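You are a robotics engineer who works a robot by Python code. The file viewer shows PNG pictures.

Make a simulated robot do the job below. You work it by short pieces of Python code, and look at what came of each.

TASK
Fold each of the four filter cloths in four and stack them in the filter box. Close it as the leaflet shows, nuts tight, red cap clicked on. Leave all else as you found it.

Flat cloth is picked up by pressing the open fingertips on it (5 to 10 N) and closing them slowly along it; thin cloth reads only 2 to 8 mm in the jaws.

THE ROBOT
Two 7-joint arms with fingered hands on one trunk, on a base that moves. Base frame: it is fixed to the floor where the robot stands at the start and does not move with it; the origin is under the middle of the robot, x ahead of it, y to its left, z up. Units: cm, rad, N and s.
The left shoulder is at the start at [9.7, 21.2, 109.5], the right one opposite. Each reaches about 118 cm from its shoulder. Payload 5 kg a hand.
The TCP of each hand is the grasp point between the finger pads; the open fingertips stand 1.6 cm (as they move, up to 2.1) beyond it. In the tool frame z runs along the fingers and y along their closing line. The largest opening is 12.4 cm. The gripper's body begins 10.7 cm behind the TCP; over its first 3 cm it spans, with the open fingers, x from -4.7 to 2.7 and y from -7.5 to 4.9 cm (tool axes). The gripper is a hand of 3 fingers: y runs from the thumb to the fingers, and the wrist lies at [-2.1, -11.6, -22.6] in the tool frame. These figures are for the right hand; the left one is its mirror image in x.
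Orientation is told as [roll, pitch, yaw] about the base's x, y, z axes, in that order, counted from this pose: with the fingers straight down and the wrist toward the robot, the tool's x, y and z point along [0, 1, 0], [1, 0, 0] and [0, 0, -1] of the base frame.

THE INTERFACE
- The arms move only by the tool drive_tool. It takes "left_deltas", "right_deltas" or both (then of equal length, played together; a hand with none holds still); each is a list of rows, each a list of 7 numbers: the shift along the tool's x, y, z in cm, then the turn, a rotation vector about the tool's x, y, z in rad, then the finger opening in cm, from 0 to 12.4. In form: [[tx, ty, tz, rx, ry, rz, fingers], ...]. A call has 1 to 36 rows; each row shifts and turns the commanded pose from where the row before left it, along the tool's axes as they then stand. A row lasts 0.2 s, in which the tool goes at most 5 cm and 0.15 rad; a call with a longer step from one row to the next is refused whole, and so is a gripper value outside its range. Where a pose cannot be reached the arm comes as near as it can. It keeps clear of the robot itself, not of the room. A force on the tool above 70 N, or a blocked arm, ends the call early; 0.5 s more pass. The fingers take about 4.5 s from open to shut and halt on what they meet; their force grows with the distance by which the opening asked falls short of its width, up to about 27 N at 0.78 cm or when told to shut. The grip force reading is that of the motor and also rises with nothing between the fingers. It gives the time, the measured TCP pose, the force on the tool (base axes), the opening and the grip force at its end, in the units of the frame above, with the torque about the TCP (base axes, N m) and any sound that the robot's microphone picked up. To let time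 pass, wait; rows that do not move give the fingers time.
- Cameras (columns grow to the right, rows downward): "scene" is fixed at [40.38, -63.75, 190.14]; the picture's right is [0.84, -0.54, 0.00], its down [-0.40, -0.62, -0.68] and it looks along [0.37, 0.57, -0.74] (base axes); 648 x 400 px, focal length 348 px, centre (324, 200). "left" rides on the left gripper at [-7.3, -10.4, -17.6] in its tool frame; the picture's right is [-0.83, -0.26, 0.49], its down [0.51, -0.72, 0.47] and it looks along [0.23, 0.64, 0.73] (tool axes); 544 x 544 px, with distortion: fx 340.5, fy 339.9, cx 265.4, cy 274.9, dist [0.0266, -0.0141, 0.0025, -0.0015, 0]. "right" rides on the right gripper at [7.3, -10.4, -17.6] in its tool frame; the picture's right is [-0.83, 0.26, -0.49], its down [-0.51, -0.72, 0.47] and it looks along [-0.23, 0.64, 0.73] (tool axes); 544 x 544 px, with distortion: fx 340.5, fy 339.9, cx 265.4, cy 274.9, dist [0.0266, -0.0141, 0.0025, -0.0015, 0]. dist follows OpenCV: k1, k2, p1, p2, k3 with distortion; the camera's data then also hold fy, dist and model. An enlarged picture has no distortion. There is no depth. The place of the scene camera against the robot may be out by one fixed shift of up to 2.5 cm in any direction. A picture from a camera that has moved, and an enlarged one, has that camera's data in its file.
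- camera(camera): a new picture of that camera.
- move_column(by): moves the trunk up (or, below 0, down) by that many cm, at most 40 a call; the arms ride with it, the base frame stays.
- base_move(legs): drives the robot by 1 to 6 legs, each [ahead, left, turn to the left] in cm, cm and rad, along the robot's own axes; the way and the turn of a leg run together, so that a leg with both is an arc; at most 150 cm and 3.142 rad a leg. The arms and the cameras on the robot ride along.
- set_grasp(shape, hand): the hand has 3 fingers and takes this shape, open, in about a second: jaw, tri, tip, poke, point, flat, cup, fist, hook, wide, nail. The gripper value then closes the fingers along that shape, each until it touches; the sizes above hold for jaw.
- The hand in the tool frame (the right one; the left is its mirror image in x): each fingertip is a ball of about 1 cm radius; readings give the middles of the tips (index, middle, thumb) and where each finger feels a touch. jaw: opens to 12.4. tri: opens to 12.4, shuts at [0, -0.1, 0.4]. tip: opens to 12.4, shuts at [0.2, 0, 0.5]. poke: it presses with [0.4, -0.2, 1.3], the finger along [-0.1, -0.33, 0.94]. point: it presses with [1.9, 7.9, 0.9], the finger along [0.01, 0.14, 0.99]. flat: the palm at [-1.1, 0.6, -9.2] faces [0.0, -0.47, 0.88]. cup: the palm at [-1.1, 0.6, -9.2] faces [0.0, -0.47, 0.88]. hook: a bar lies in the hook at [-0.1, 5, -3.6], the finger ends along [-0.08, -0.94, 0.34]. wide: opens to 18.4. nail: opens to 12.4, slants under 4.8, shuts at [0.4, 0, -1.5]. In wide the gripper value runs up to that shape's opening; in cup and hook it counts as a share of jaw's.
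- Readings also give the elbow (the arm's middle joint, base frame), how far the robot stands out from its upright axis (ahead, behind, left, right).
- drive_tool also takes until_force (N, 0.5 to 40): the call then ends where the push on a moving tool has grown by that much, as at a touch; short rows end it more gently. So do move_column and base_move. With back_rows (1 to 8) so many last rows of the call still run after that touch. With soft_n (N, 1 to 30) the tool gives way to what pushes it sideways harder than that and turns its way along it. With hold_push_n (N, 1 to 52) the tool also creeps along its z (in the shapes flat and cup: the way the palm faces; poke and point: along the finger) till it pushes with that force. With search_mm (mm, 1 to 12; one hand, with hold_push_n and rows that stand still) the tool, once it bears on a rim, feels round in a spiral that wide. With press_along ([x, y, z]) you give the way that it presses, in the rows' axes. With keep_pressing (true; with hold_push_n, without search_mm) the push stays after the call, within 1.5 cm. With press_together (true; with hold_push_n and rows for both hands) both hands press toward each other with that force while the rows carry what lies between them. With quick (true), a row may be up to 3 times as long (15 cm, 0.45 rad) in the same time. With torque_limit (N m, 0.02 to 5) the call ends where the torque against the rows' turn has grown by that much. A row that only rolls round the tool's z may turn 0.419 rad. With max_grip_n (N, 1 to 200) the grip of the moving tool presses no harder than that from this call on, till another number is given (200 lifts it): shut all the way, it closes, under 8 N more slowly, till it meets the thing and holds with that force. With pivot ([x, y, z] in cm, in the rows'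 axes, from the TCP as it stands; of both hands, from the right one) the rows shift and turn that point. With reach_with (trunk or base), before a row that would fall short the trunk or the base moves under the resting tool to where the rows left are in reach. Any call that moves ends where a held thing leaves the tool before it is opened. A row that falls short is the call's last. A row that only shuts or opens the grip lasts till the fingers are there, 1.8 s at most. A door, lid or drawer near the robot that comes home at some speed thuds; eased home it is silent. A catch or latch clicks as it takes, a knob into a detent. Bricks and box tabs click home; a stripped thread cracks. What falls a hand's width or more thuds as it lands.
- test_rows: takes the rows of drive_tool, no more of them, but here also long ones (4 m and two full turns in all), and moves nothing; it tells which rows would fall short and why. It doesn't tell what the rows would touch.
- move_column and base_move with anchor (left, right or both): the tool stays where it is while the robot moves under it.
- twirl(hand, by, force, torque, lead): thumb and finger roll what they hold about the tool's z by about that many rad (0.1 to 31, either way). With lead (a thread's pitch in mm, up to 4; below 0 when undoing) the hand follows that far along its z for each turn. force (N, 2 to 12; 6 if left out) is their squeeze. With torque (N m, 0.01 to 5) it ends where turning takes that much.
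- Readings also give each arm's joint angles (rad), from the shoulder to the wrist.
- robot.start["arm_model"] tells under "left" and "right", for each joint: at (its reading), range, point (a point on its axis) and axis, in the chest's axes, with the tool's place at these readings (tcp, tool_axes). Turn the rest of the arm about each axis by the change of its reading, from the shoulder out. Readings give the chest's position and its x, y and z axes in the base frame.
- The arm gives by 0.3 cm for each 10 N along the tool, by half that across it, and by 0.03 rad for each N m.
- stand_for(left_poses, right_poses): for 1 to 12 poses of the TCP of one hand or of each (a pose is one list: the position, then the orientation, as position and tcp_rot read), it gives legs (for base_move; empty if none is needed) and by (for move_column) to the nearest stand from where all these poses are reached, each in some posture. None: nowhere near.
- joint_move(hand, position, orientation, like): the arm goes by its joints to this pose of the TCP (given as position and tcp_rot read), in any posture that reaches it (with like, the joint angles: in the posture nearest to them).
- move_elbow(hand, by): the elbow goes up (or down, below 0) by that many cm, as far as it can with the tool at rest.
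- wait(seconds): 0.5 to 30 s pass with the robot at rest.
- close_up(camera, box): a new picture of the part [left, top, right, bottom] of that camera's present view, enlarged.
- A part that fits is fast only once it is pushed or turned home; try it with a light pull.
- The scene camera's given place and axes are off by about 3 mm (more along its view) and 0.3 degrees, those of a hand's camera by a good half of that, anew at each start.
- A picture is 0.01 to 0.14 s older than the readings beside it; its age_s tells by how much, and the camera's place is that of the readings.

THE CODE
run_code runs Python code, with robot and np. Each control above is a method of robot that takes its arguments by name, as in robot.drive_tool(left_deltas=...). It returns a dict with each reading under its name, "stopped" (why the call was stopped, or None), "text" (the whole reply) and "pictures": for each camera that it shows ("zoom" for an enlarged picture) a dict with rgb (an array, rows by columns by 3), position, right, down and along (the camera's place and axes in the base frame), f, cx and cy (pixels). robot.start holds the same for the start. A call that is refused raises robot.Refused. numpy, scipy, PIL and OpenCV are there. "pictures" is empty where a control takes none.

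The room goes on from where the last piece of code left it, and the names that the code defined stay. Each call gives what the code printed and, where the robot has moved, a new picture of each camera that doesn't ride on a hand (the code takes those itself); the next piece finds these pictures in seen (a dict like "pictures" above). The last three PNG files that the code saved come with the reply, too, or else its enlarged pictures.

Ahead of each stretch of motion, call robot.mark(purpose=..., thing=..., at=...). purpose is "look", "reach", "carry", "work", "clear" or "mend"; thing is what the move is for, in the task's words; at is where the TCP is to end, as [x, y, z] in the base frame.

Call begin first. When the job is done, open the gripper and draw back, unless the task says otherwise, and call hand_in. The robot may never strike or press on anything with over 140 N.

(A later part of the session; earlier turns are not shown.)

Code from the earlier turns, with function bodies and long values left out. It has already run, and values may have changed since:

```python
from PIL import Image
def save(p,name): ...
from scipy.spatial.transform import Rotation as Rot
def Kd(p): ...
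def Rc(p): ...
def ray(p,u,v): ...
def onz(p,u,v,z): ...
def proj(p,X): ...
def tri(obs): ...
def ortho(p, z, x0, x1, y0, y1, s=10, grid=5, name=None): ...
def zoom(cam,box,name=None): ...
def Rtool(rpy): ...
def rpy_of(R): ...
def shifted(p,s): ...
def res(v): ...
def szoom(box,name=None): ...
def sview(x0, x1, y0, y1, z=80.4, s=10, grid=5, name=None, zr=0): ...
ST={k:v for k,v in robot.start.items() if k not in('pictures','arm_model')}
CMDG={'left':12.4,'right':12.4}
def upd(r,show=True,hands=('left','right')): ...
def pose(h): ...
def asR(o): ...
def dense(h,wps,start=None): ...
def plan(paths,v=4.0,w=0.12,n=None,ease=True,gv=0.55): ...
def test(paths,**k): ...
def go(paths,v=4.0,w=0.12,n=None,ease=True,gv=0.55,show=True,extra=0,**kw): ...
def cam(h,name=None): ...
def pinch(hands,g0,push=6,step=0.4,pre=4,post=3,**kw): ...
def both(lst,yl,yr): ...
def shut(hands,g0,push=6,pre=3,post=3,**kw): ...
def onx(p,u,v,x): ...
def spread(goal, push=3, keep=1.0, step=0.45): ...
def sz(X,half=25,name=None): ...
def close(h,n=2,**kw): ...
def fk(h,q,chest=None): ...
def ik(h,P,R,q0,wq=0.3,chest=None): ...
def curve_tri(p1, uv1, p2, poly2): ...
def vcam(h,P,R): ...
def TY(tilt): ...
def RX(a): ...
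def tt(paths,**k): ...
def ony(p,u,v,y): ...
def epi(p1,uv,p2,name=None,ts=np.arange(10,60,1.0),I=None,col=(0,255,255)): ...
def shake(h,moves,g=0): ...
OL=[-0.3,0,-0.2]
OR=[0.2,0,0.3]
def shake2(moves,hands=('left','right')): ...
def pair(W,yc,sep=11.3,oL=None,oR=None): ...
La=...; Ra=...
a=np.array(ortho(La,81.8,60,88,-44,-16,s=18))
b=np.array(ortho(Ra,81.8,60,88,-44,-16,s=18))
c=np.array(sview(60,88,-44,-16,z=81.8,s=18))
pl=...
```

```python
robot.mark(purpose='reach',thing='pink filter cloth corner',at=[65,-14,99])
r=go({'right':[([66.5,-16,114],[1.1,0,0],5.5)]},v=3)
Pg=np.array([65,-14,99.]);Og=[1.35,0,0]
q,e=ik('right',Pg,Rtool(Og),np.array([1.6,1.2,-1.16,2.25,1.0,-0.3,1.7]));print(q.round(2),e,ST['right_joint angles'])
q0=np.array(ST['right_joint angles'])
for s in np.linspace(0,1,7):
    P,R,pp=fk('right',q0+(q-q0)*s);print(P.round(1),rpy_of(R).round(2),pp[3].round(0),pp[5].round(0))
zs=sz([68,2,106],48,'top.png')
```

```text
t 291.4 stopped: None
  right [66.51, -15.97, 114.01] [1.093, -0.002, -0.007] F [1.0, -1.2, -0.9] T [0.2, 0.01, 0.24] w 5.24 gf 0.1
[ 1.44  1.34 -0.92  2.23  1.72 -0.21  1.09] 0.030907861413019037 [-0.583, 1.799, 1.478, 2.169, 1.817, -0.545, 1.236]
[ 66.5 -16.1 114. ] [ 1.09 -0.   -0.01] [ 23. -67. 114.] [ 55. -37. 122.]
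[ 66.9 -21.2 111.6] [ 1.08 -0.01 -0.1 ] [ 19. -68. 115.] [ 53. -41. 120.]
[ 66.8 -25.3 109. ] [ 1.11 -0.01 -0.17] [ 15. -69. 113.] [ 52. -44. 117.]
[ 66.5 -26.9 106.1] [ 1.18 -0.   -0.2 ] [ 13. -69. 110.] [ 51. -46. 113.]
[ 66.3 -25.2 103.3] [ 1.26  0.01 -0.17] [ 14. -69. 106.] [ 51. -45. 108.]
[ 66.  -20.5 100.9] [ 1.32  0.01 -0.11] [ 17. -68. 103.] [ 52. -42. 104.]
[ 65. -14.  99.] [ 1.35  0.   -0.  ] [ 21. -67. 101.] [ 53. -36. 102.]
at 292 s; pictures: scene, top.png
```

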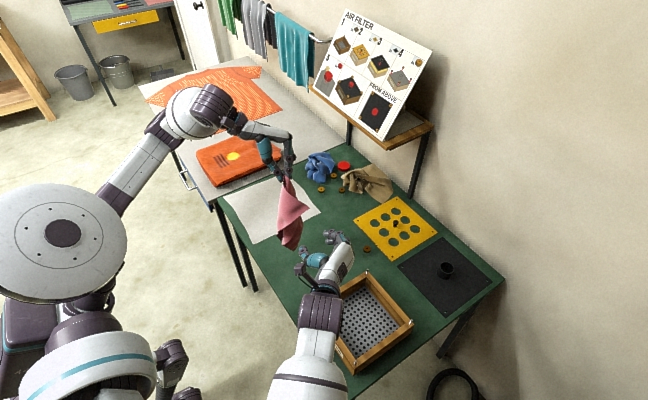

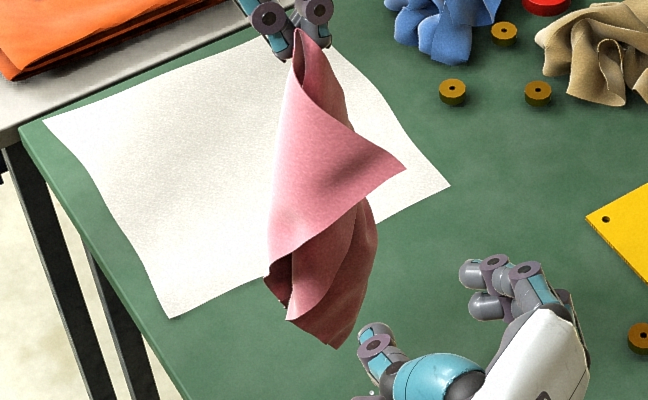

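```python
za=zoom('right',[60,240,320,500],'R.png');zl=zoom('left',[200,300,440,540],'L.png');zs=sz([70,-2,114],26,'top.png')
```

```text
at 294 s; pictures: R.png, L.png, top.png
```

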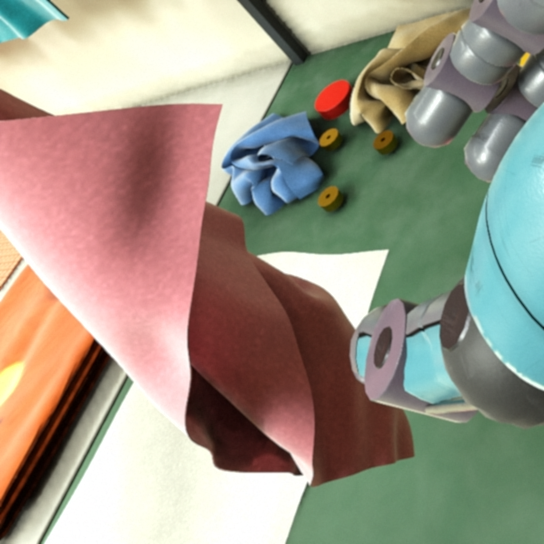

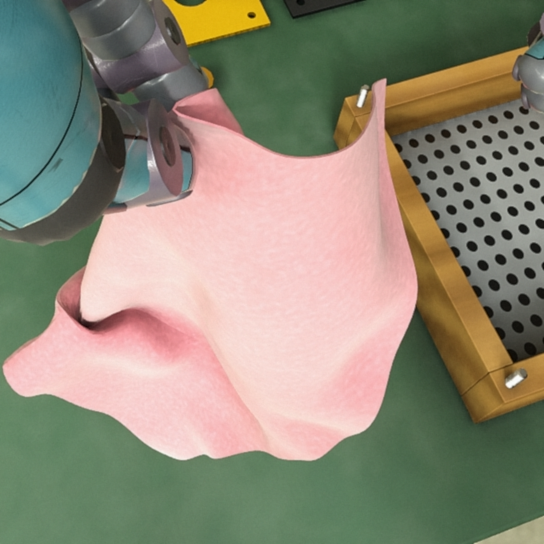

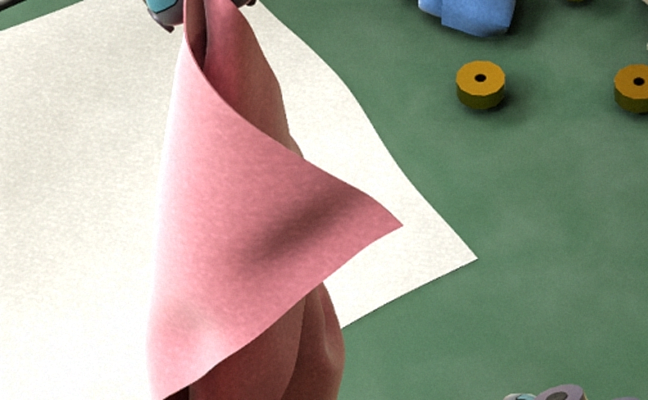

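```python
X,e=tri([(za,222,104),(zl,386,79),(zs,403,226)]);print('tip',X.round(1),e)
top=[(403,226),(385,203),(350,181),(305,160),(255,128),(215,85)]
side=[(403,226),(375,240),(345,262),(300,300),(250,342),(200,378)]
tl=[(386,79),(373,84),(372,115),(358,140),(330,155),(290,155),(250,140)]
for uv in [(180,104),(130,107),(60,114)]:print('top',curve_tri(za,uv,zl,tl),curve_tri(za,uv,zs,top))
for uv in [(214,145),(208,190),(198,260)]:print('side',curve_tri(za,uv,zs,side))
```

```text
tip [ 70.1  -7.5 117.7] [0.12, 0.04, 0.1]
top (array([ 69.6,  -6.7, 118.6]), 0.0, array([378.,  82.])) (array([ 69.6,  -6.6, 118.6]), 0.01, array([381., 200.]))
top (array([ 68.7,  -5.9, 119.7]), 0.0, array([373.,  93.])) (array([ 68.6,  -6. , 119.8]), 0.0, array([344., 178.]))
top (array([ 67.3,  -4.9, 121.2]), 0.01, array([372., 112.])) (array([ 67.1,  -5.4, 121.3]), 0.01, array([297., 155.]))
side (array([ 69.4,  -6.5, 116.5]), 0.0, array([375., 240.]))
side (array([ 68. ,  -6.3, 115.6]), 0.02, array([339., 267.]))
side (array([ 65.7,  -6.3, 114.6]), 0.02, array([285., 312.]))
at 294 s; pictures: none, as the robot has not moved
```

```python
Og=[1.0,0,0.8];Rg=Rtool(Og)
Pg=np.array([68.1,-6.1,117.8])-Rg@[-0.3,-0.2,0.45];print(Pg)
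robot.mark(purpose='reach',thing='pink filter cloth corner',at=[float(x) for x in Pg])
pl={'right':[(Pg-Rg@[0,0,5.5],[1.0,0,0.7],5.0),(Pg,Og,4.2)]}
if tt(pl,v=2.5):
    r=go(pl,v=2.5)
    zl=zoom('left',[230,280,470,520],'L.png')
    r=close('right')
    zl=zoom('left',[230,280,470,520],'R.png')
```

```text
[ 68.39470005  -6.10741543 118.29557733]
10 every row is in reach
t 297.1 stopped: None
  right [68.37, -6.17, 118.31] [1.0, -0.007, 0.801] F [0.9, -0.8, -0.8] T [0.16, 0.11, 0.08] w 4.33 gf 0.1
t 300.0 stopped: None
  right [68.36, -6.16, 118.3] [1.0, -0.006, 0.801] F [0.9, -1.0, -0.8] T [0.17, 0.12, 0.08] w 0.0 gf 6.7
   | left_mean force: [0.43, 0.12, -0.06]
   | right_mean force: [0.94, -0.85, -0.77]
   tips [[0.87, 0.77, 0.61], [-1.62, 0.3, 0.67], [0.01, -0.99, 0.5]]
at 300 s; pictures: scene, L.png, R.png
```

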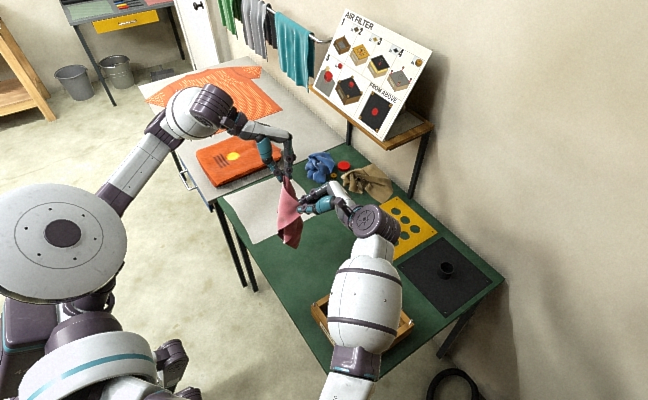

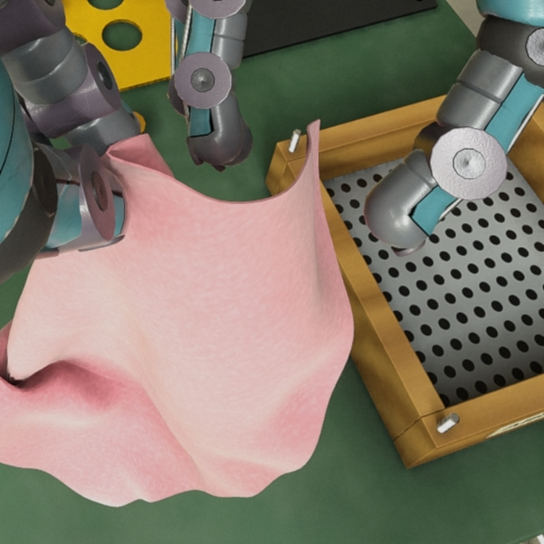

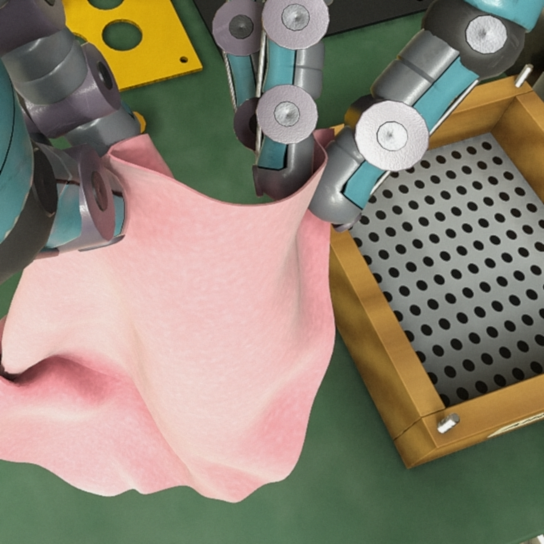

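```python
r=upd(robot.drive_tool(left_deltas=[[0,0,0,0,0,0,3]]),show=False);CMDG['left']=3
robot.mark(purpose='reach',thing='pink filter cloth corner',at=[63,16,102])
pl={'left':[([67,10,125],[-0.7,0,0],4.5),([63,17,102],[-1.45,0,0],5.5)],'right':[([69,-7,120],[0.9,0,0.6],0),([70,-5,128],[0.7,0,0.1],0)]}
if tt(pl,v=3.2):
    r=go(pl,v=3.2)
    r=upd(robot.wait(seconds=1.0),show=False)
    zl=cam('left','L.png');za=cam('right','R.png');zs=sz([70,-2,106],48,'top.png')
```

```text
12 every row is in reach
t 306.8 stopped: None
  left [62.99, 16.98, 101.96] [-1.445, 0.0, 0.004] F [0.5, 0.6, 0.2] T [0.05, 0.08, -0.17] w 5.43 gf 0.1
  right [70.05, -5.02, 128.01] [0.705, 0.005, 0.098] F [0.3, -1.4, -0.7] T [0.21, 0.0, 0.11] w 0.0 gf 7.1
at 309 s; pictures: scene, L.png, R.png, top.png
```

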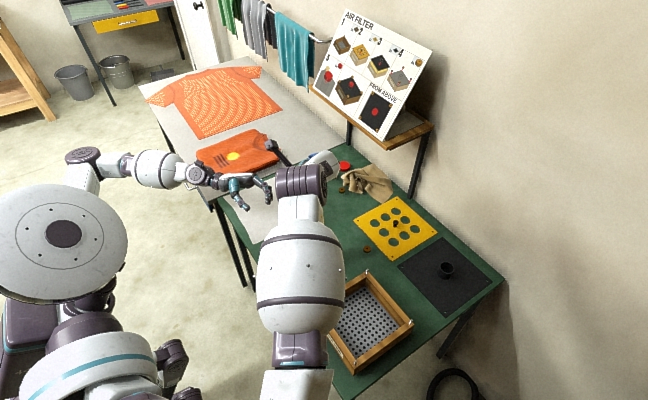

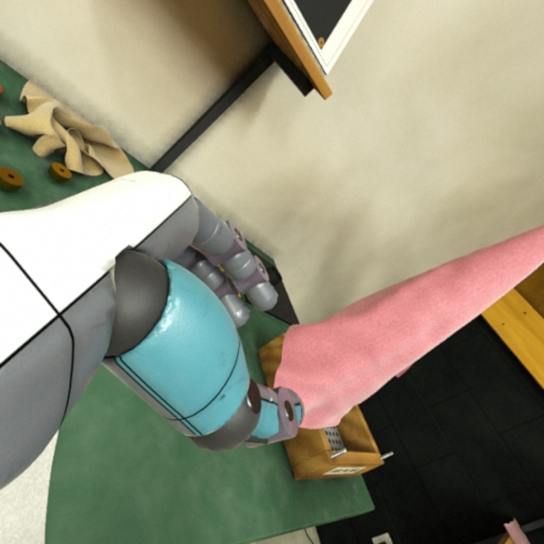

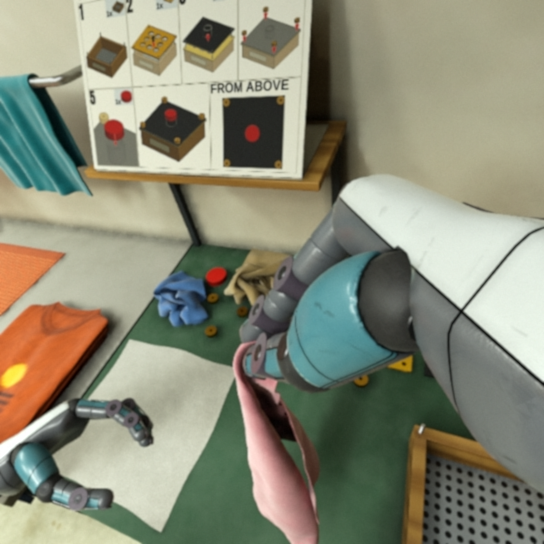

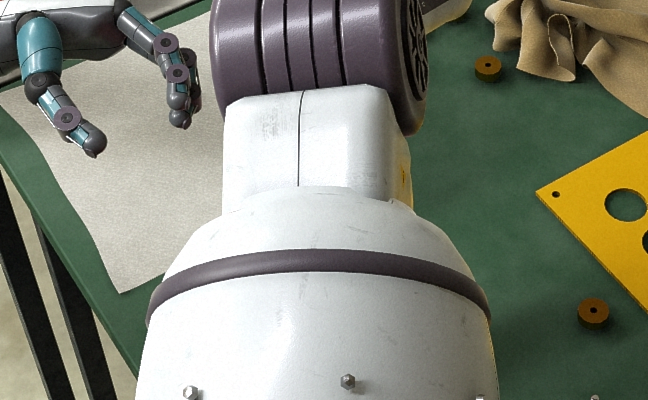

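```python
za=zoom('right',[180,324,400,544],'R.png');zl=zoom('left',[260,220,544,504],'L.png')
for z in (104,100): print(onz(za,330,543,z).round(1))
```

```text
[ 63.6  -8.1 104. ]
[ 63.9  -7.7 100. ]
at 309 s; pictures: R.png, L.png
```

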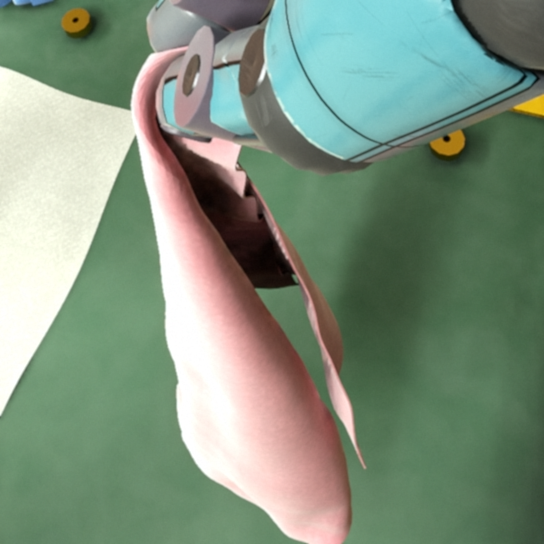

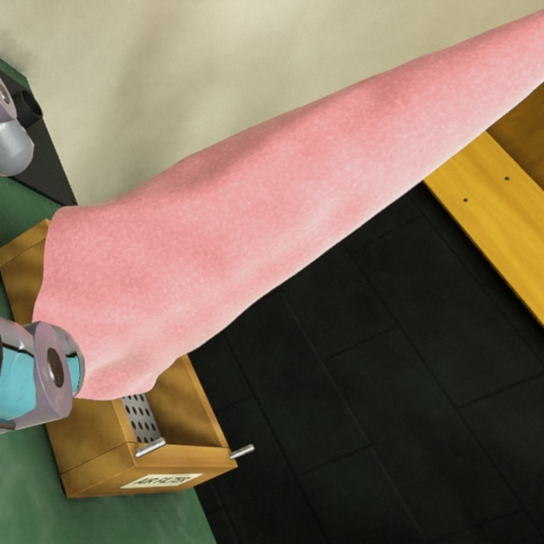

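```python
for yw,ro in [(-1.2,0.7),(-1.0,0.7),(-0.8,0.7)]:
    pl={'right':[([72,-7,127],RX(ro)@Rtool([0,0,yw]),0)]}
    if tt(pl,w=0.1): break
print(yw)
r=go(pl,w=0.1)
r=upd(robot.wait(seconds=1.5),show=False)
zl=zoom('left',[260,220,544,504],'L.png');za=cam('right','R.png');zs=sz([70,-2,106],48,'top.png')
```

```text
15 every row is in reach
-1.2
t 312.4 stopped: None
  right [71.98, -7.02, 127.02] [0.295, 0.639, -1.101] F [0.7, -1.0, -0.9] T [0.19, 0.09, 0.07] w 0.0 gf 7.4
at 315 s; pictures: scene, L.png, R.png, top.png
```

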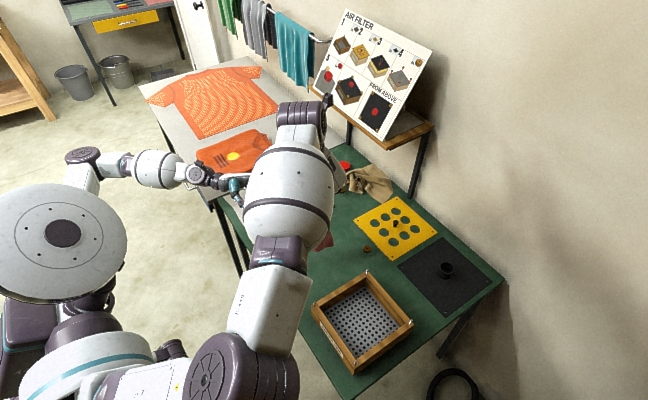

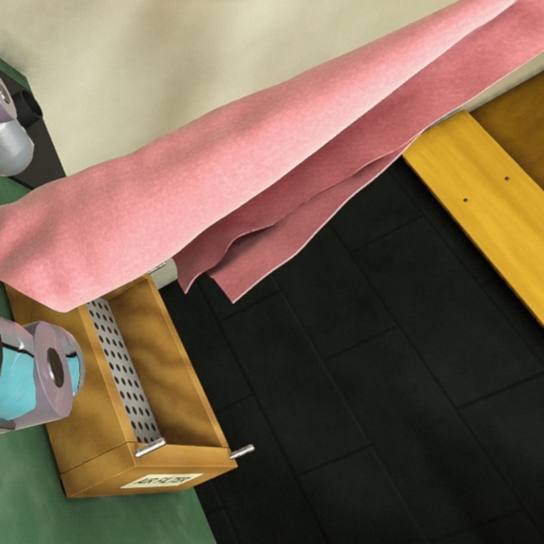

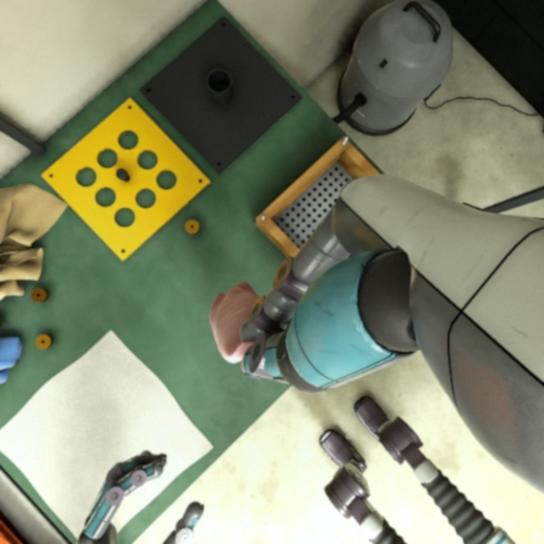

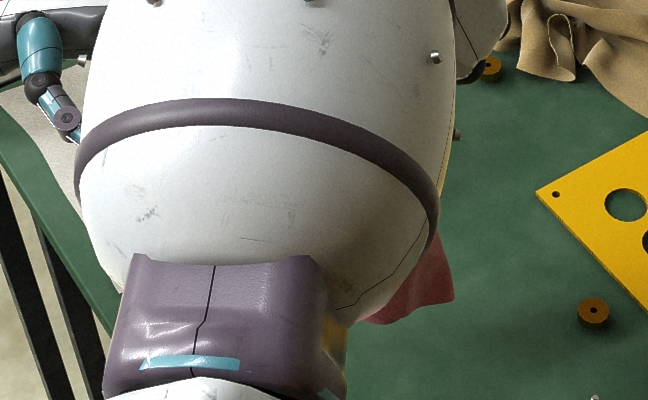

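```python
zl2=zoom('left',[260,220,544,504],'L.png')
Pp=pose('right')[0]+pose('right')[1]@[0,0,0.5]
for uv in [(233,303),(186,293),(64,312),(0,280)]:
    o,d=ray(zl,*uv)
    print(uv,[( (o+d*t_).round(1).tolist(),round(float(np.linalg.norm(o+d*t_-Pp)),1)) for t_ in (38,42,46,50,54)])
za=zoom('right',[170,250,330,410],'R.png')
```

```text
(233, 303) [([64.3, -1.6, 103.4], 25.0), ([65.6, -5.3, 102.5], 25.0), ([66.8, -9.0, 101.7], 25.6), ([68.0, -12.7, 100.8], 26.8), ([69.3, -16.4, 100.0], 28.5)]
(186, 293) [([65.6, -0.6, 101.6], 26.6), ([67.0, -4.2, 100.5], 26.7), ([68.4, -7.8, 99.5], 27.4), ([69.7, -11.5, 98.4], 28.7), ([71.1, -15.1, 97.4], 30.4)]
(64, 312) [([66.9, 2.2, 95.6], 32.6), ([68.4, -1.1, 94.0], 33.3), ([69.9, -4.4, 92.3], 34.5), ([71.4, -7.7, 90.7], 36.0), ([72.9, -11.0, 89.0], 37.9)]
(0, 280) [([69.3, 4.6, 93.7], 34.9), ([71.1, 1.5, 91.8], 35.8), ([72.9, -1.6, 89.9], 37.1), ([74.6, -4.6, 88.1], 38.7), ([76.4, -7.7, 86.2], 40.7)]
at 316 s; pictures: L.png, R.png
```

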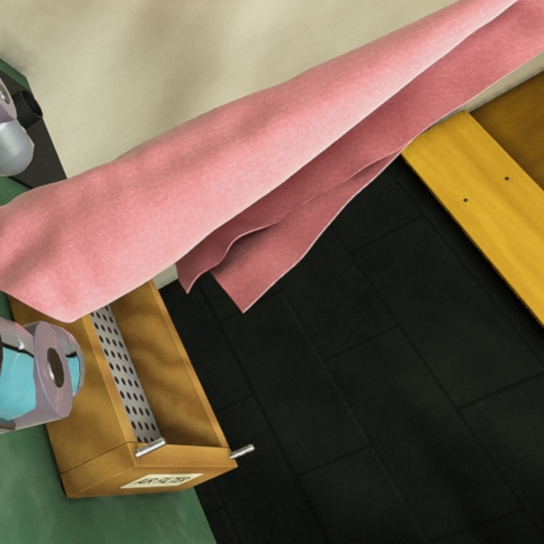

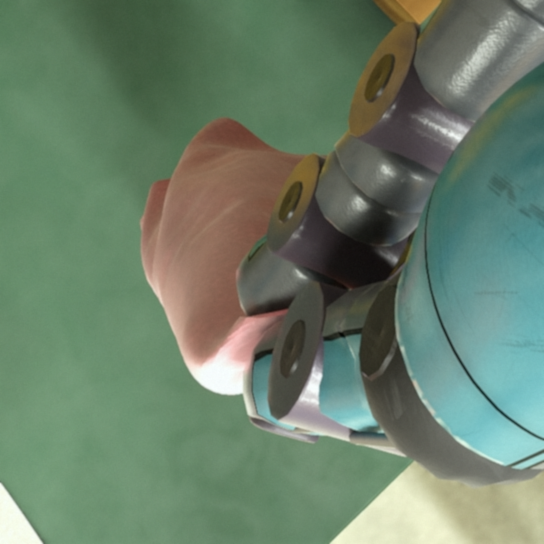

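```python
Rr=pose('right')[1]
pl={'right':[([84,-4,127],Rr,0)],'left':[([70,2,101],[-1.35,0,0.8],4)]}
if tt(pl,v=2):
    r=go(pl,v=2)
    r=upd(robot.wait(seconds=2.0),show=False)
    La=cam('left','L.png');zl=zoom('left',[260,260,504,504],'R.png');zs=sz([82,-5,102],36,'top.png')
```

```text
10 right hand would fall short: row 4, 5, 6, 7, 8, 9, 10 (row 4: joint 2 at its end (1 is at the shoulder); short by 0.5 cm and 0.0 rad; another posture of the arm reaches the last pose; with reach_with the robot looks for a place from which the rows are in reach
at 316 s; pictures: scene
```

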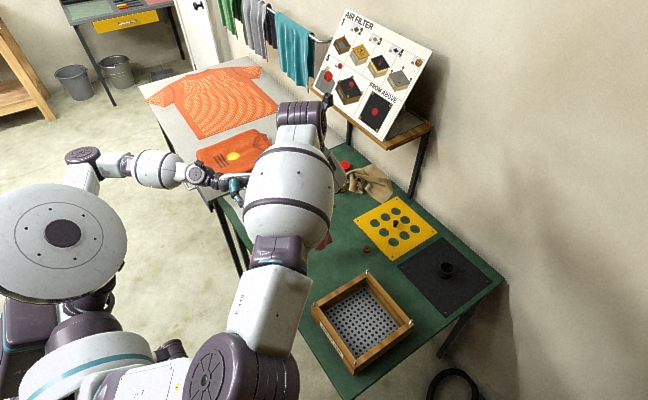

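```python
for P in [(82,-10,127),(82,-14,127),(80,-16,127)]:
    pl={'right':[(P,Rr,0)],'left':[([P[0]-14,P[1]+6,101],[-1.35,0,0.8],4)]}
    if tt(pl,v=2): break
print(P)
r=go(pl,v=2)
r=upd(robot.wait(seconds=2.0),show=False)
La=cam('left','L.png');zl=zoom('left',[260,260,504,504],'R.png');zs=sz([P[0]-2,P[1],102],36,'top.png')
```

```text
13 right hand would fall short: row 11, 12 (row 11: joint 2 at its end (1 is at the shoulder); short by 1.0 cm and 0.0 rad; another posture of the arm reaches the last pose; with reach_with the robot looks for a place from which the rows are in reach)
15 every row is in reach
(82, -14, 127)
t 320.6 stopped: None
  right [82.09, -13.92, 126.9] [0.293, 0.637, -1.099] F [1.0, -0.8, -0.6] T [0.15, 0.14, 0.07] w 0.0 gf 6.6
  left [67.9, -8.04, 101.17] [-1.355, 0.002, 0.8] F [0.6, 0.3, 0.1] T [0.01, 0.08, -0.1] w 4.1 gf 0.1
at 324 s; pictures: scene, L.png, R.png, top.png
```

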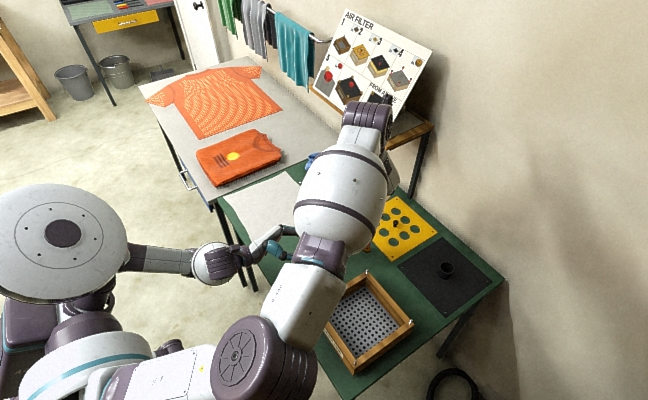

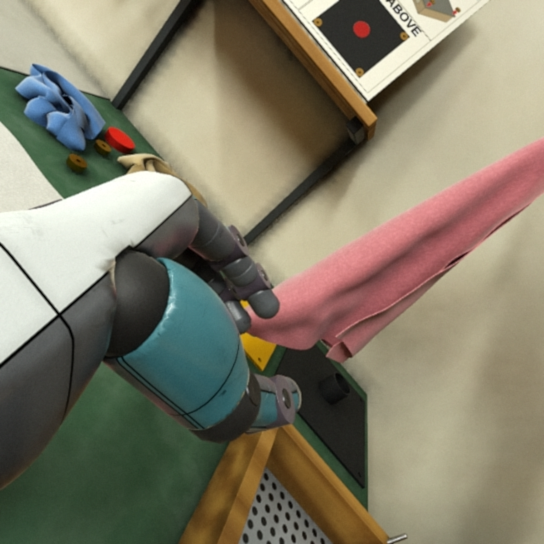

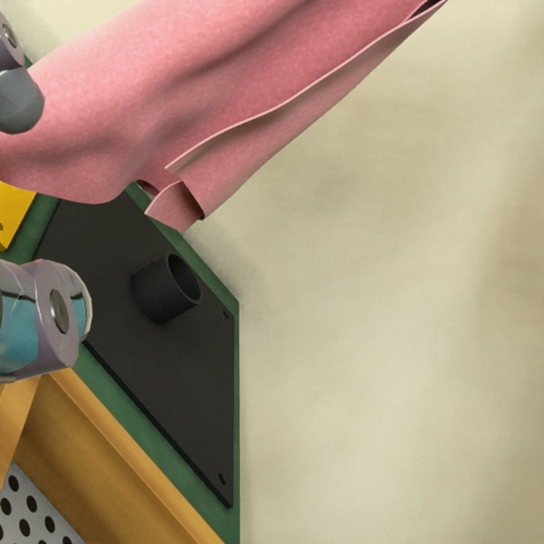

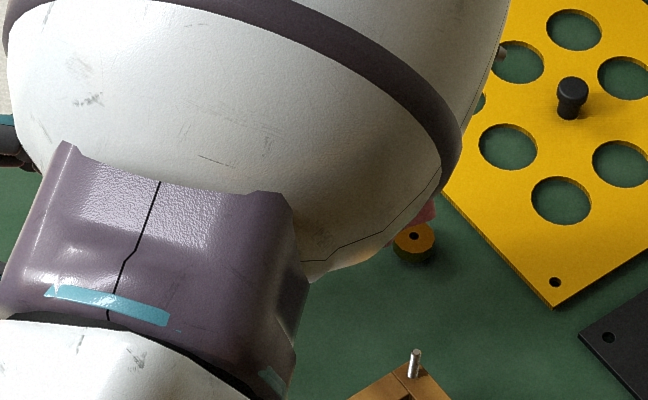

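```python
r=upd(robot.wait(seconds=1.5),show=False)
z1=zoom('left',[280,280,400,400],'L.png')
r=go({'left':[([69,-14,101],[-1.35,0,1.0],4)]},v=2)
z2=zoom('left',[250,250,410,410],'R.png');La=cam('left','top.png')
```

```text
t 327.1 stopped: None
  left [68.98, -14.0, 100.96] [-1.351, 0.002, 0.998] F [0.7, 0.1, 0.0] T [0.0, 0.06, -0.05] w 4.1 gf 0.1
at 327 s; pictures: scene, L.png, R.png, top.png
```

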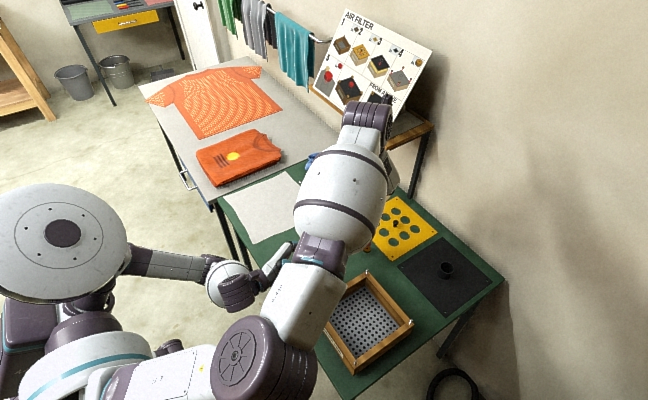

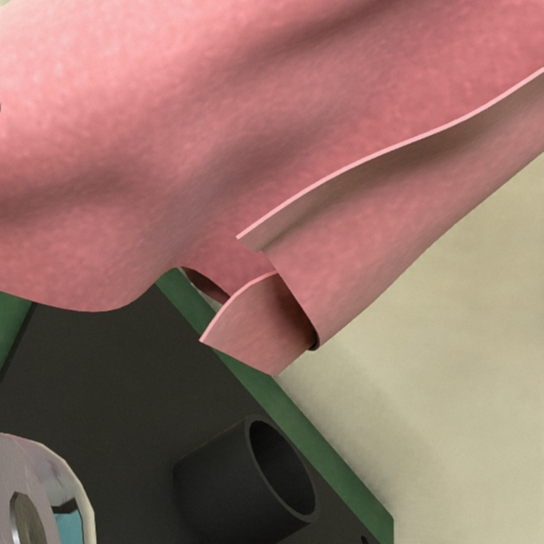

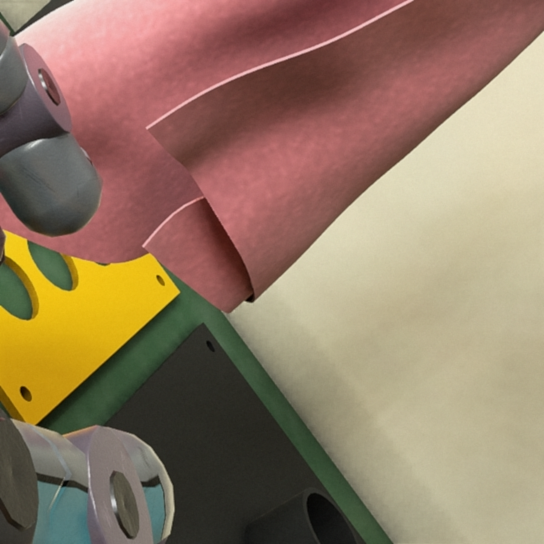

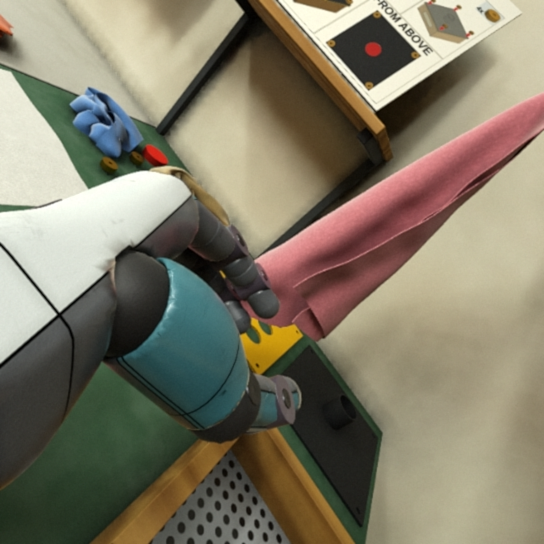

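```python
for k,o in {'outer':[(z1,236,237),(z2,146,128)],'inner':[(z1,199,341),(z2,142,245)],'outer_low':[(z1,318,346),(z2,253,298)],'inner_low':[(z1,276,377),(z2,228,313)]}.items(): X,e=tri(o);print(k,X.round(1),e)
ed=[(146,128),(180,105),(230,80),(280,61),(330,42),(380,16),(412,0)]
for uv in [(290,200),(350,168),(450,125)]:print('outer edge',curve_tri(z1,uv,z2,ed))
ed=[(142,245),(160,225),(180,208),(205,197)]
for uv in [(225,305),(250,283)]:print('inner edge',curve_tri(z1,uv,z2,ed))
print(ST['left_joint angles'],ST['left_elbow'])
```

```text
outer [ 74.7 -11.5 102.6] [0.01, 0.01]
inner [ 77.2 -13.5  99.7] [0.0, 0.0]
outer_low [ 81.3 -16.4  99.9] [0.15, 0.15]
inner_low [ 81.  -16.3  98.9] [0.02, 0.02]
outer edge (array([ 75. , -11.6, 103.7]), 0.01, array([188., 101.]))
outer edge (array([ 75.4, -11.8, 104.8]), 0.0, array([236.,  78.]))
outer edge (array([ 75.9, -12.3, 106.5]), 0.0, array([315.,  48.]))
inner edge (array([ 77.7, -13.3, 100.4]), 0.01, array([165., 221.]))
inner edge (array([ 78. , -13.3, 101. ]), 0.0, array([186., 205.]))
[1.29, 0.04, -0.967, 2.217, -0.625, -1.756, 2.201] [40.99, 20.2, 72.99]
at 327 s; pictures: none, as the robot has not moved
```

```python
Og=[-1.3,0,0.9];Rg=Rtool(Og)
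Pg=np.array([76.3,-12.75,103.8])-Rg@[0.3,-0.1,0.45];print(Pg)
robot.mark(purpose='reach',thing='pink filter cloth corner',at=[float(x) for x in Pg])
pl={'left':[(Pg-Rg@[0,0,5.5],Og,3.4),(Pg,Og,3.2)]}
if tt(pl,v=1.8):
    r=go(pl,v=1.8)
    zl=zoom('left',[210,270,390,450],'L.png')
```

```text
[ 76.08537123 -12.45202047 104.20944193]
9 every row is in reach
t 329.3 stopped: None
  left [76.11, -12.52, 104.18] [-1.297, 0.0, 0.901] F [0.9, 0.1, 0.1] T [0.0, 0.06, -0.06] w 3.31 gf 0.1
at 329 s; pictures: scene, L.png
```

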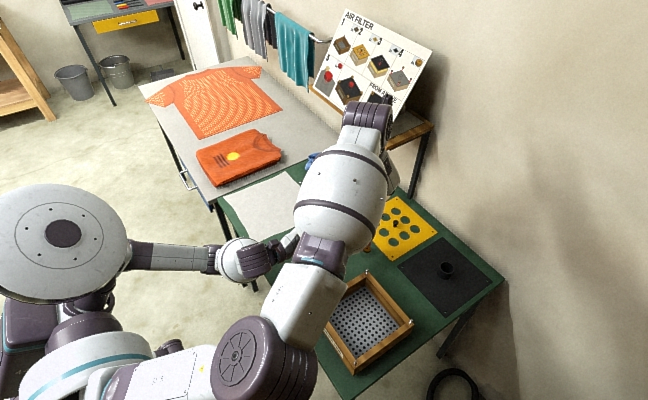

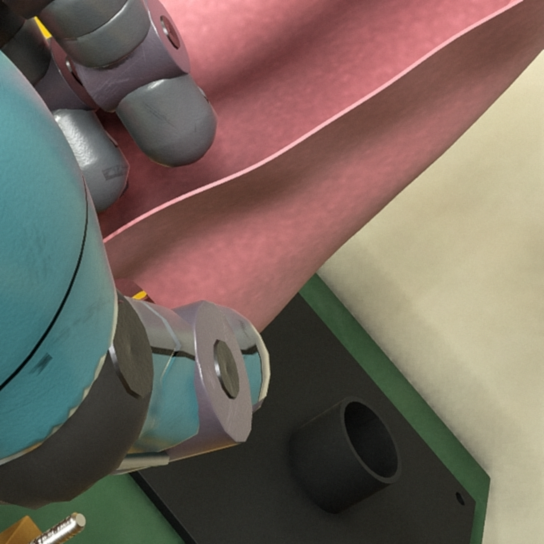

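```python
r=close('left')
robot.mark(purpose='work',thing='pink filter cloth',at=[74,-18,116])
pl={'left':[([75,-3,107],[-0.9,0,0.4],0),([76,5,114],[-0.3,0,-0.2],0)],'right':[([79,-17,123],RX(0.6)@Rtool([0,0,-0.5]),0),([72,-18,116],[0.6,0,0.2],0)]}
if tt(pl,v=2.5):
    print(np.linalg.norm(plan.trace['left'][0]-plan.trace['right'][0],axis=1).round(1))
    r=go(pl,v=2.5)
    r=upd(robot.wait(seconds=0.5),show=False)
    La=cam('left','L.png');za=zoom('right',[140,260,380,500],'R.png');zs=sz([74,-8,104],50,'top.png')
```

```text
t 331.7 stopped: None
  left [76.09, -12.53, 104.17] [-1.297, 0.0, 0.899] F [1.0, 0.1, 0.2] T [0.0, 0.09, -0.06] w 0.0 gf 6.9
   | left_mean force: [0.72, 0.05, -0.05]
   | right_mean force: [0.92, -0.62, -0.79]
   tips [[-0.98, 0.39, 0.48], [1.65, 0.43, 0.39], [0.12, -0.99, 0.46]]
15 every row is in reach
[23.3 23.  22.5 22.2 22.  21.8 21.6 21.5 21.4 21.5 21.6 22.  22.5 23.1
 23.4]
t 335.4 stopped: None
  left [75.97, 5.06, 114.03] [-0.297, 0.002, -0.201] F [0.6, -0.6, 0.3] T [-0.01, 0.15, -0.09] w 0.0 gf 6.9
  right [71.94, -17.92, 115.93] [0.607, -0.004, 0.197] F [0.7, 0.2, -0.6] T [0.15, 0.04, 0.08] w 0.0 gf 7.2
at 337 s; pictures: scene, L.png, R.png, top.png
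```

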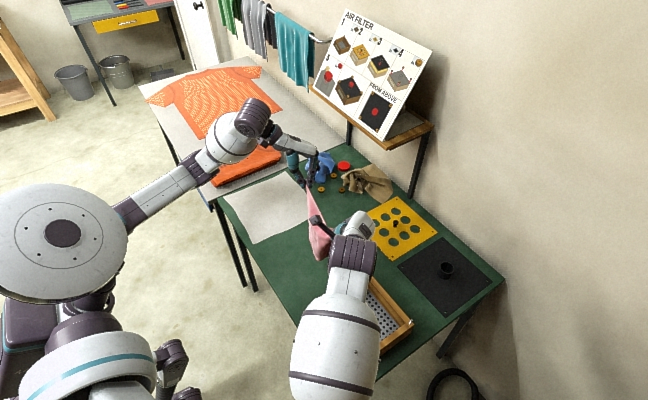

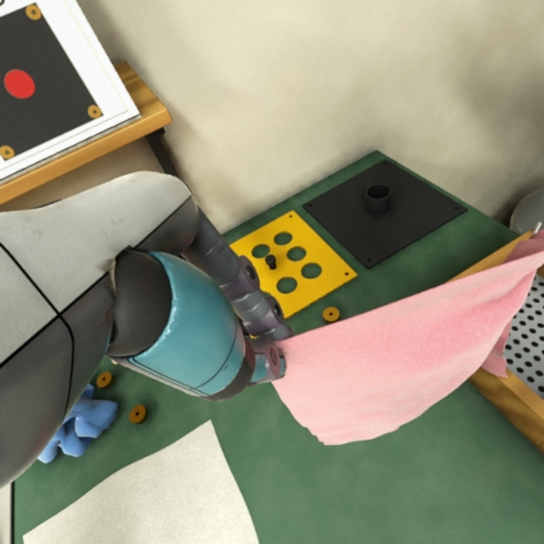

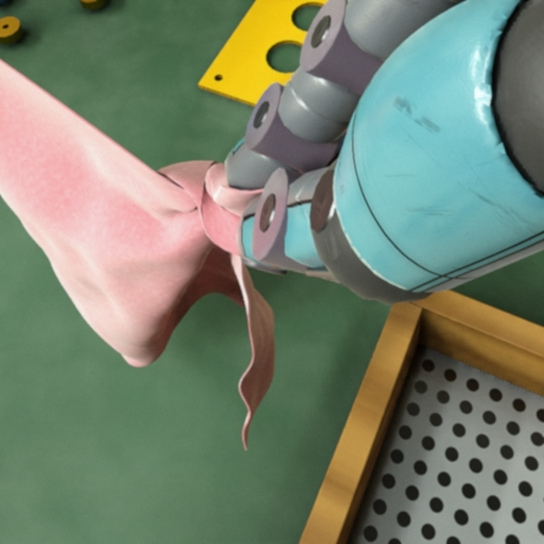

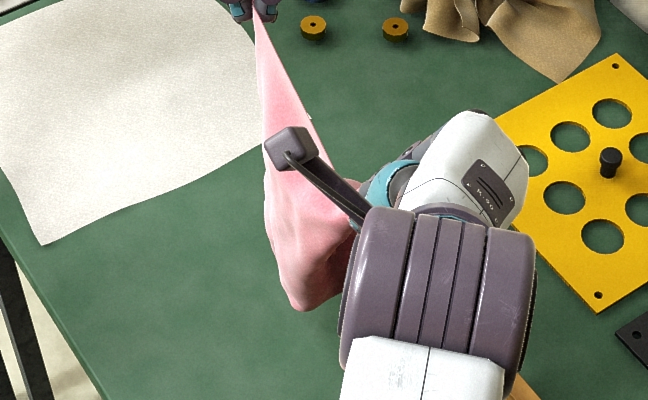

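```python
def RY(a): return Rot.from_rotvec([0,a,0]).as_matrix()
RL=Rtool([0,0,-1.57])
for dy,lean in [(0,-0.4),(-3,-0.4),(-3,-0.2),(-6,-0.4)]:
    RR=RY(lean)@Rtool([0,0,1.57])
    W=[(-6,113,0.1),(-8,110,0.1),(-3,108,0.2),(1.5,105,0.3),(6.5,99.5,0.4),(11,94,0.5),(5,91.5,0.4),(0,87,0.3),(-2,83,0.3)]
    pl={'left':[([82,0+dy/2,114],[-0.1,0,-0.9],0)]+[([86,y+dy,z],RX(0.3)@RL,0) for y,z,p in W],'right':[([67,-15+dy/2,114],[0.4,0,0.9],0)]+[([62.5,y+dy,z],RX(p)@RR,0) for y,z,p in W]}
    print(dy,lean);tt(pl,v=3)
```

```text
0 -0.4
32 every row is in reach
-3 -0.4
32 every row is in reach
-3 -0.2
31 every row is in reach
-6 -0.4
32 every row is in reach
at 339 s; pictures: scene
```

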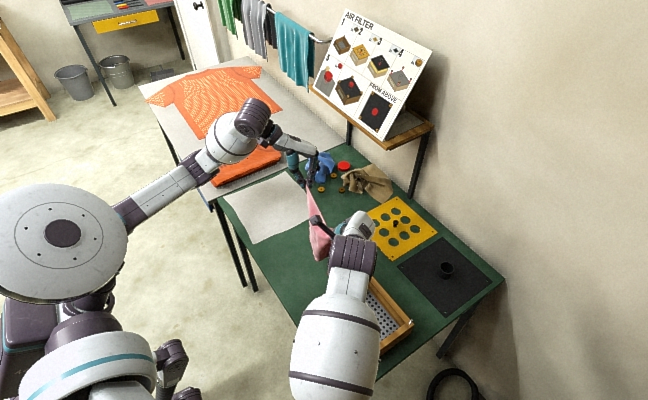

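```python
RR=RY(-0.45)@Rtool([0,0,1.57])
pl={'left':[([82,0,114],[-0.1,0,-0.9],0),([86,-6,113],RX(0.3)@RL,0)],'right':[([67,-15,114],[0.4,0,0.9],0),([62.5,-6,113],RX(0.1)@RR,0)]}
if tt(pl,v=2.5):
    print(np.linalg.norm(plan.trace['left'][0]-plan.trace['right'][0],axis=1).round(1))
    r=go(pl,v=2.5)
    r=upd(robot.wait(seconds=0.5))
    La=cam('left','L.png');za=cam('right','R.png');zs=sz([74,-6,100],50,'top.png')
```

```text
17 every row is in reach
[23.1 22.6 22.1 21.7 21.5 21.3 21.2 21.2 21.2 21.3 21.5 21.8 22.1 22.5
 22.9 23.3 23.5]
t 345.2 stopped: None
  left [86.01, -6.0, 113.05] [0.004, 0.297, -1.569] F [-1.8, 0.0, 0.0] T [-0.03, 0.07, -0.01] w 0.0 gf 6.8
  right [62.45, -6.01, 113.02] [-0.456, -0.096, 1.572] F [2.2, -0.1, 0.2] T [0.01, -0.01, 0.0] w 0.0 gf 6.9
t 345.8 stopped: None
  left [86.0, -6.0, 113.0] [0.003, 0.295, -1.568] F [-1.2, -0.2, 0.0] T [0.0, 0.13, -0.02] w 0.0 gf 6.8
  right [62.47, -6.07, 113.0] [-0.454, -0.098, 1.573] F [2.2, -0.1, 0.1] T [0.02, 0.01, 0.02] w 0.0 gf 7.1
   | left_mean force: [-1.44, -0.17, -0.02]
   | right_mean force: [2.21, -0.21, 0.05]
at 347 s; pictures: scene, L.png, R.png, top.png
```

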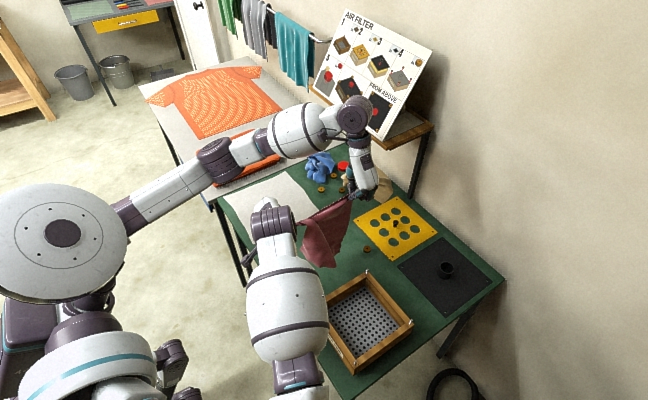

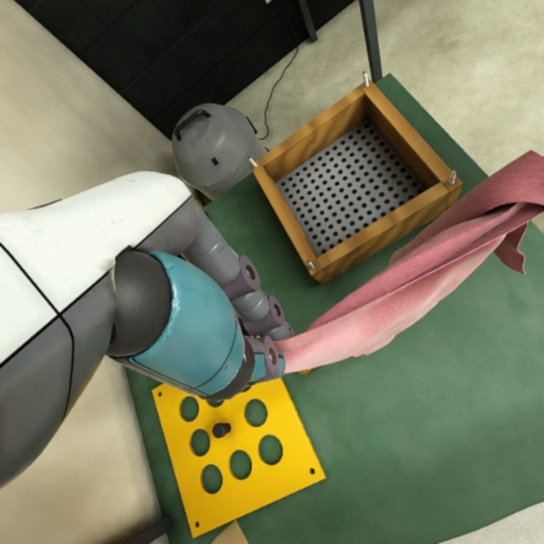

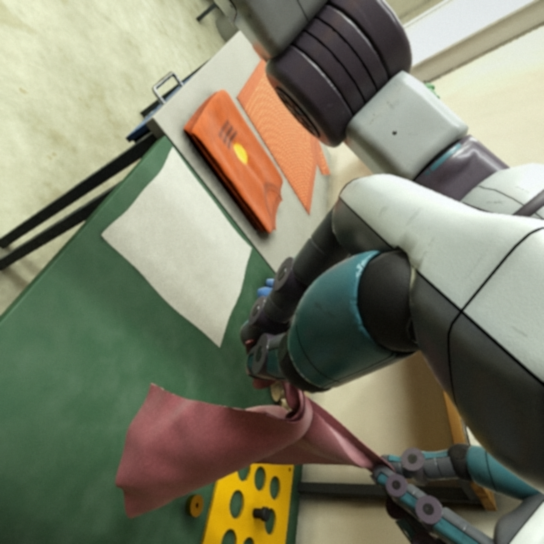

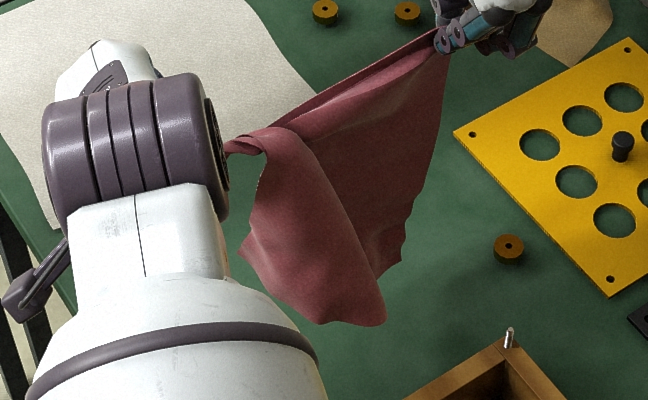

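```python
robot.mark(purpose='mend',thing='pink filter cloth',at=[70,5,128])
pl={'left':[([79,0,119],[0,0.15,-0.9],0),([70,5,128],[-0.35,0,-0.2],0)],'right':[([64,-9,111],[0.3,0,0.9],0),([68,-6,109],[0.9,0,0.2],0)]}
if tt(pl,v=3):
    print(np.linalg.norm(plan.trace['left'][0]-plan.trace['right'][0],axis=1).round(1))
    r=go(pl,v=3)
    r=upd(robot.drive_tool(right_deltas=[[0,0,0,0,0,0,3.5]]),show=False);CMDG['right']=3.5
    pl={'right':[([67,-12,109],[1.1,0,0.1],5),([65,-17,105],[1.3,0,0.1],5.5)]}
    if tt(pl,v=3):
        r=go(pl,v=3)
        r=upd(robot.wait(seconds=1.0),show=False)
        zl=cam('left','L.png');za=cam('right','R.png');zs=sz([70,4,106],50,'top.png')
```

```text
18 every row is in reach
[23.3 22.7 22.1 21.5 20.9 20.4 19.9 19.6 19.3 19.1 19.  19.  19.2 19.5
 20.1 20.8 21.6 22. ]
t 351.1 stopped: None
  left [70.03, 4.91, 128.04] [-0.347, 0.003, -0.199] F [1.0, -0.1, -0.2] T [0.04, 0.21, -0.12] w 0.0 gf 6.9
  right [67.9, -6.0, 108.93] [0.895, 0.003, 0.199] F [0.7, -0.7, 0.1] T [0.16, 0.03, 0.12] w 0.0 gf 7.2
7 every row is in reach
t 354.4 stopped: None
  right [65.06, -17.01, 104.92] [1.306, 0.002, 0.096] F [1.2, -1.2, -1.5] T [0.27, -0.02, 0.24] w 5.4 gf 0.1
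at 356 s; pictures: scene, L.png, R.png, top.png
```

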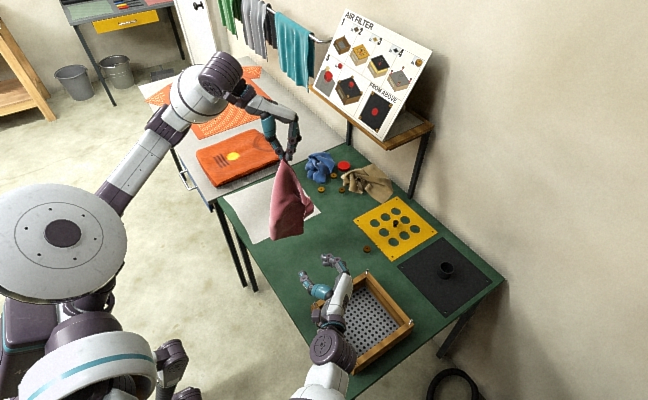

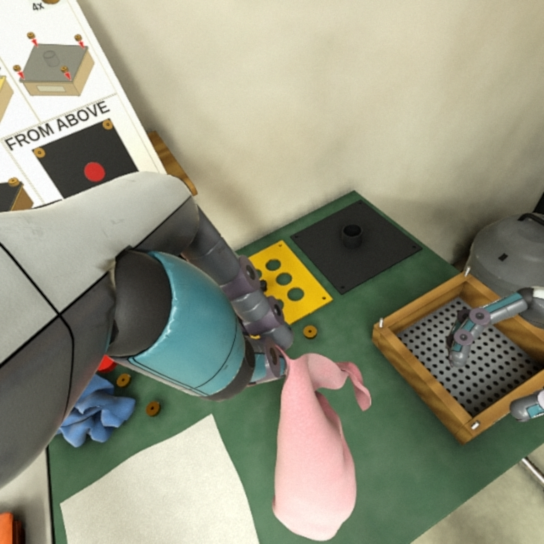

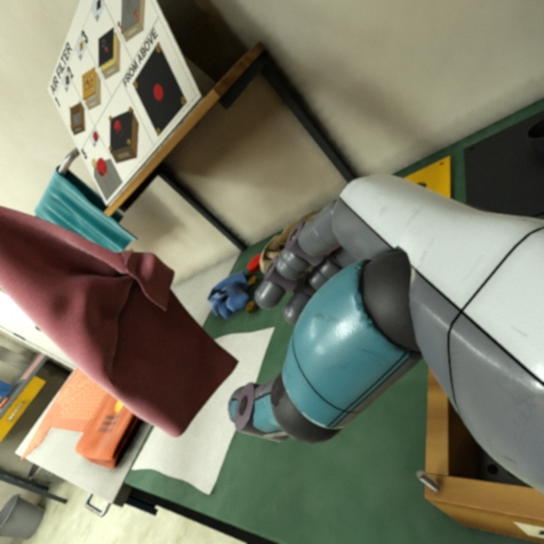

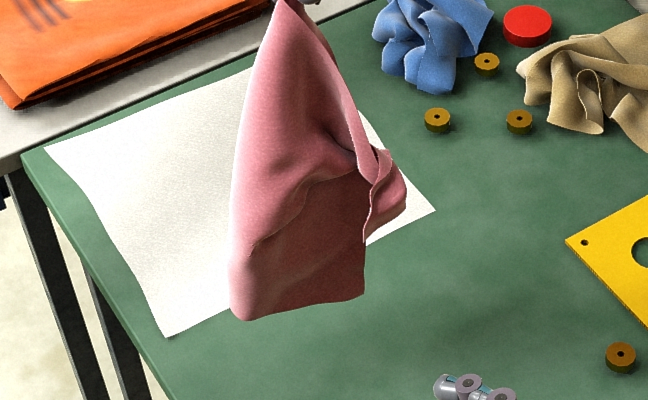

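```python
zl=zoom('left',[260,325,400,465],'L.png');za=zoom('right',[60,210,260,410],'R.png');zs=sz([72,0,108],22,'top.png')
```

```text
at 358 s; pictures: L.png, R.png, top.png
```

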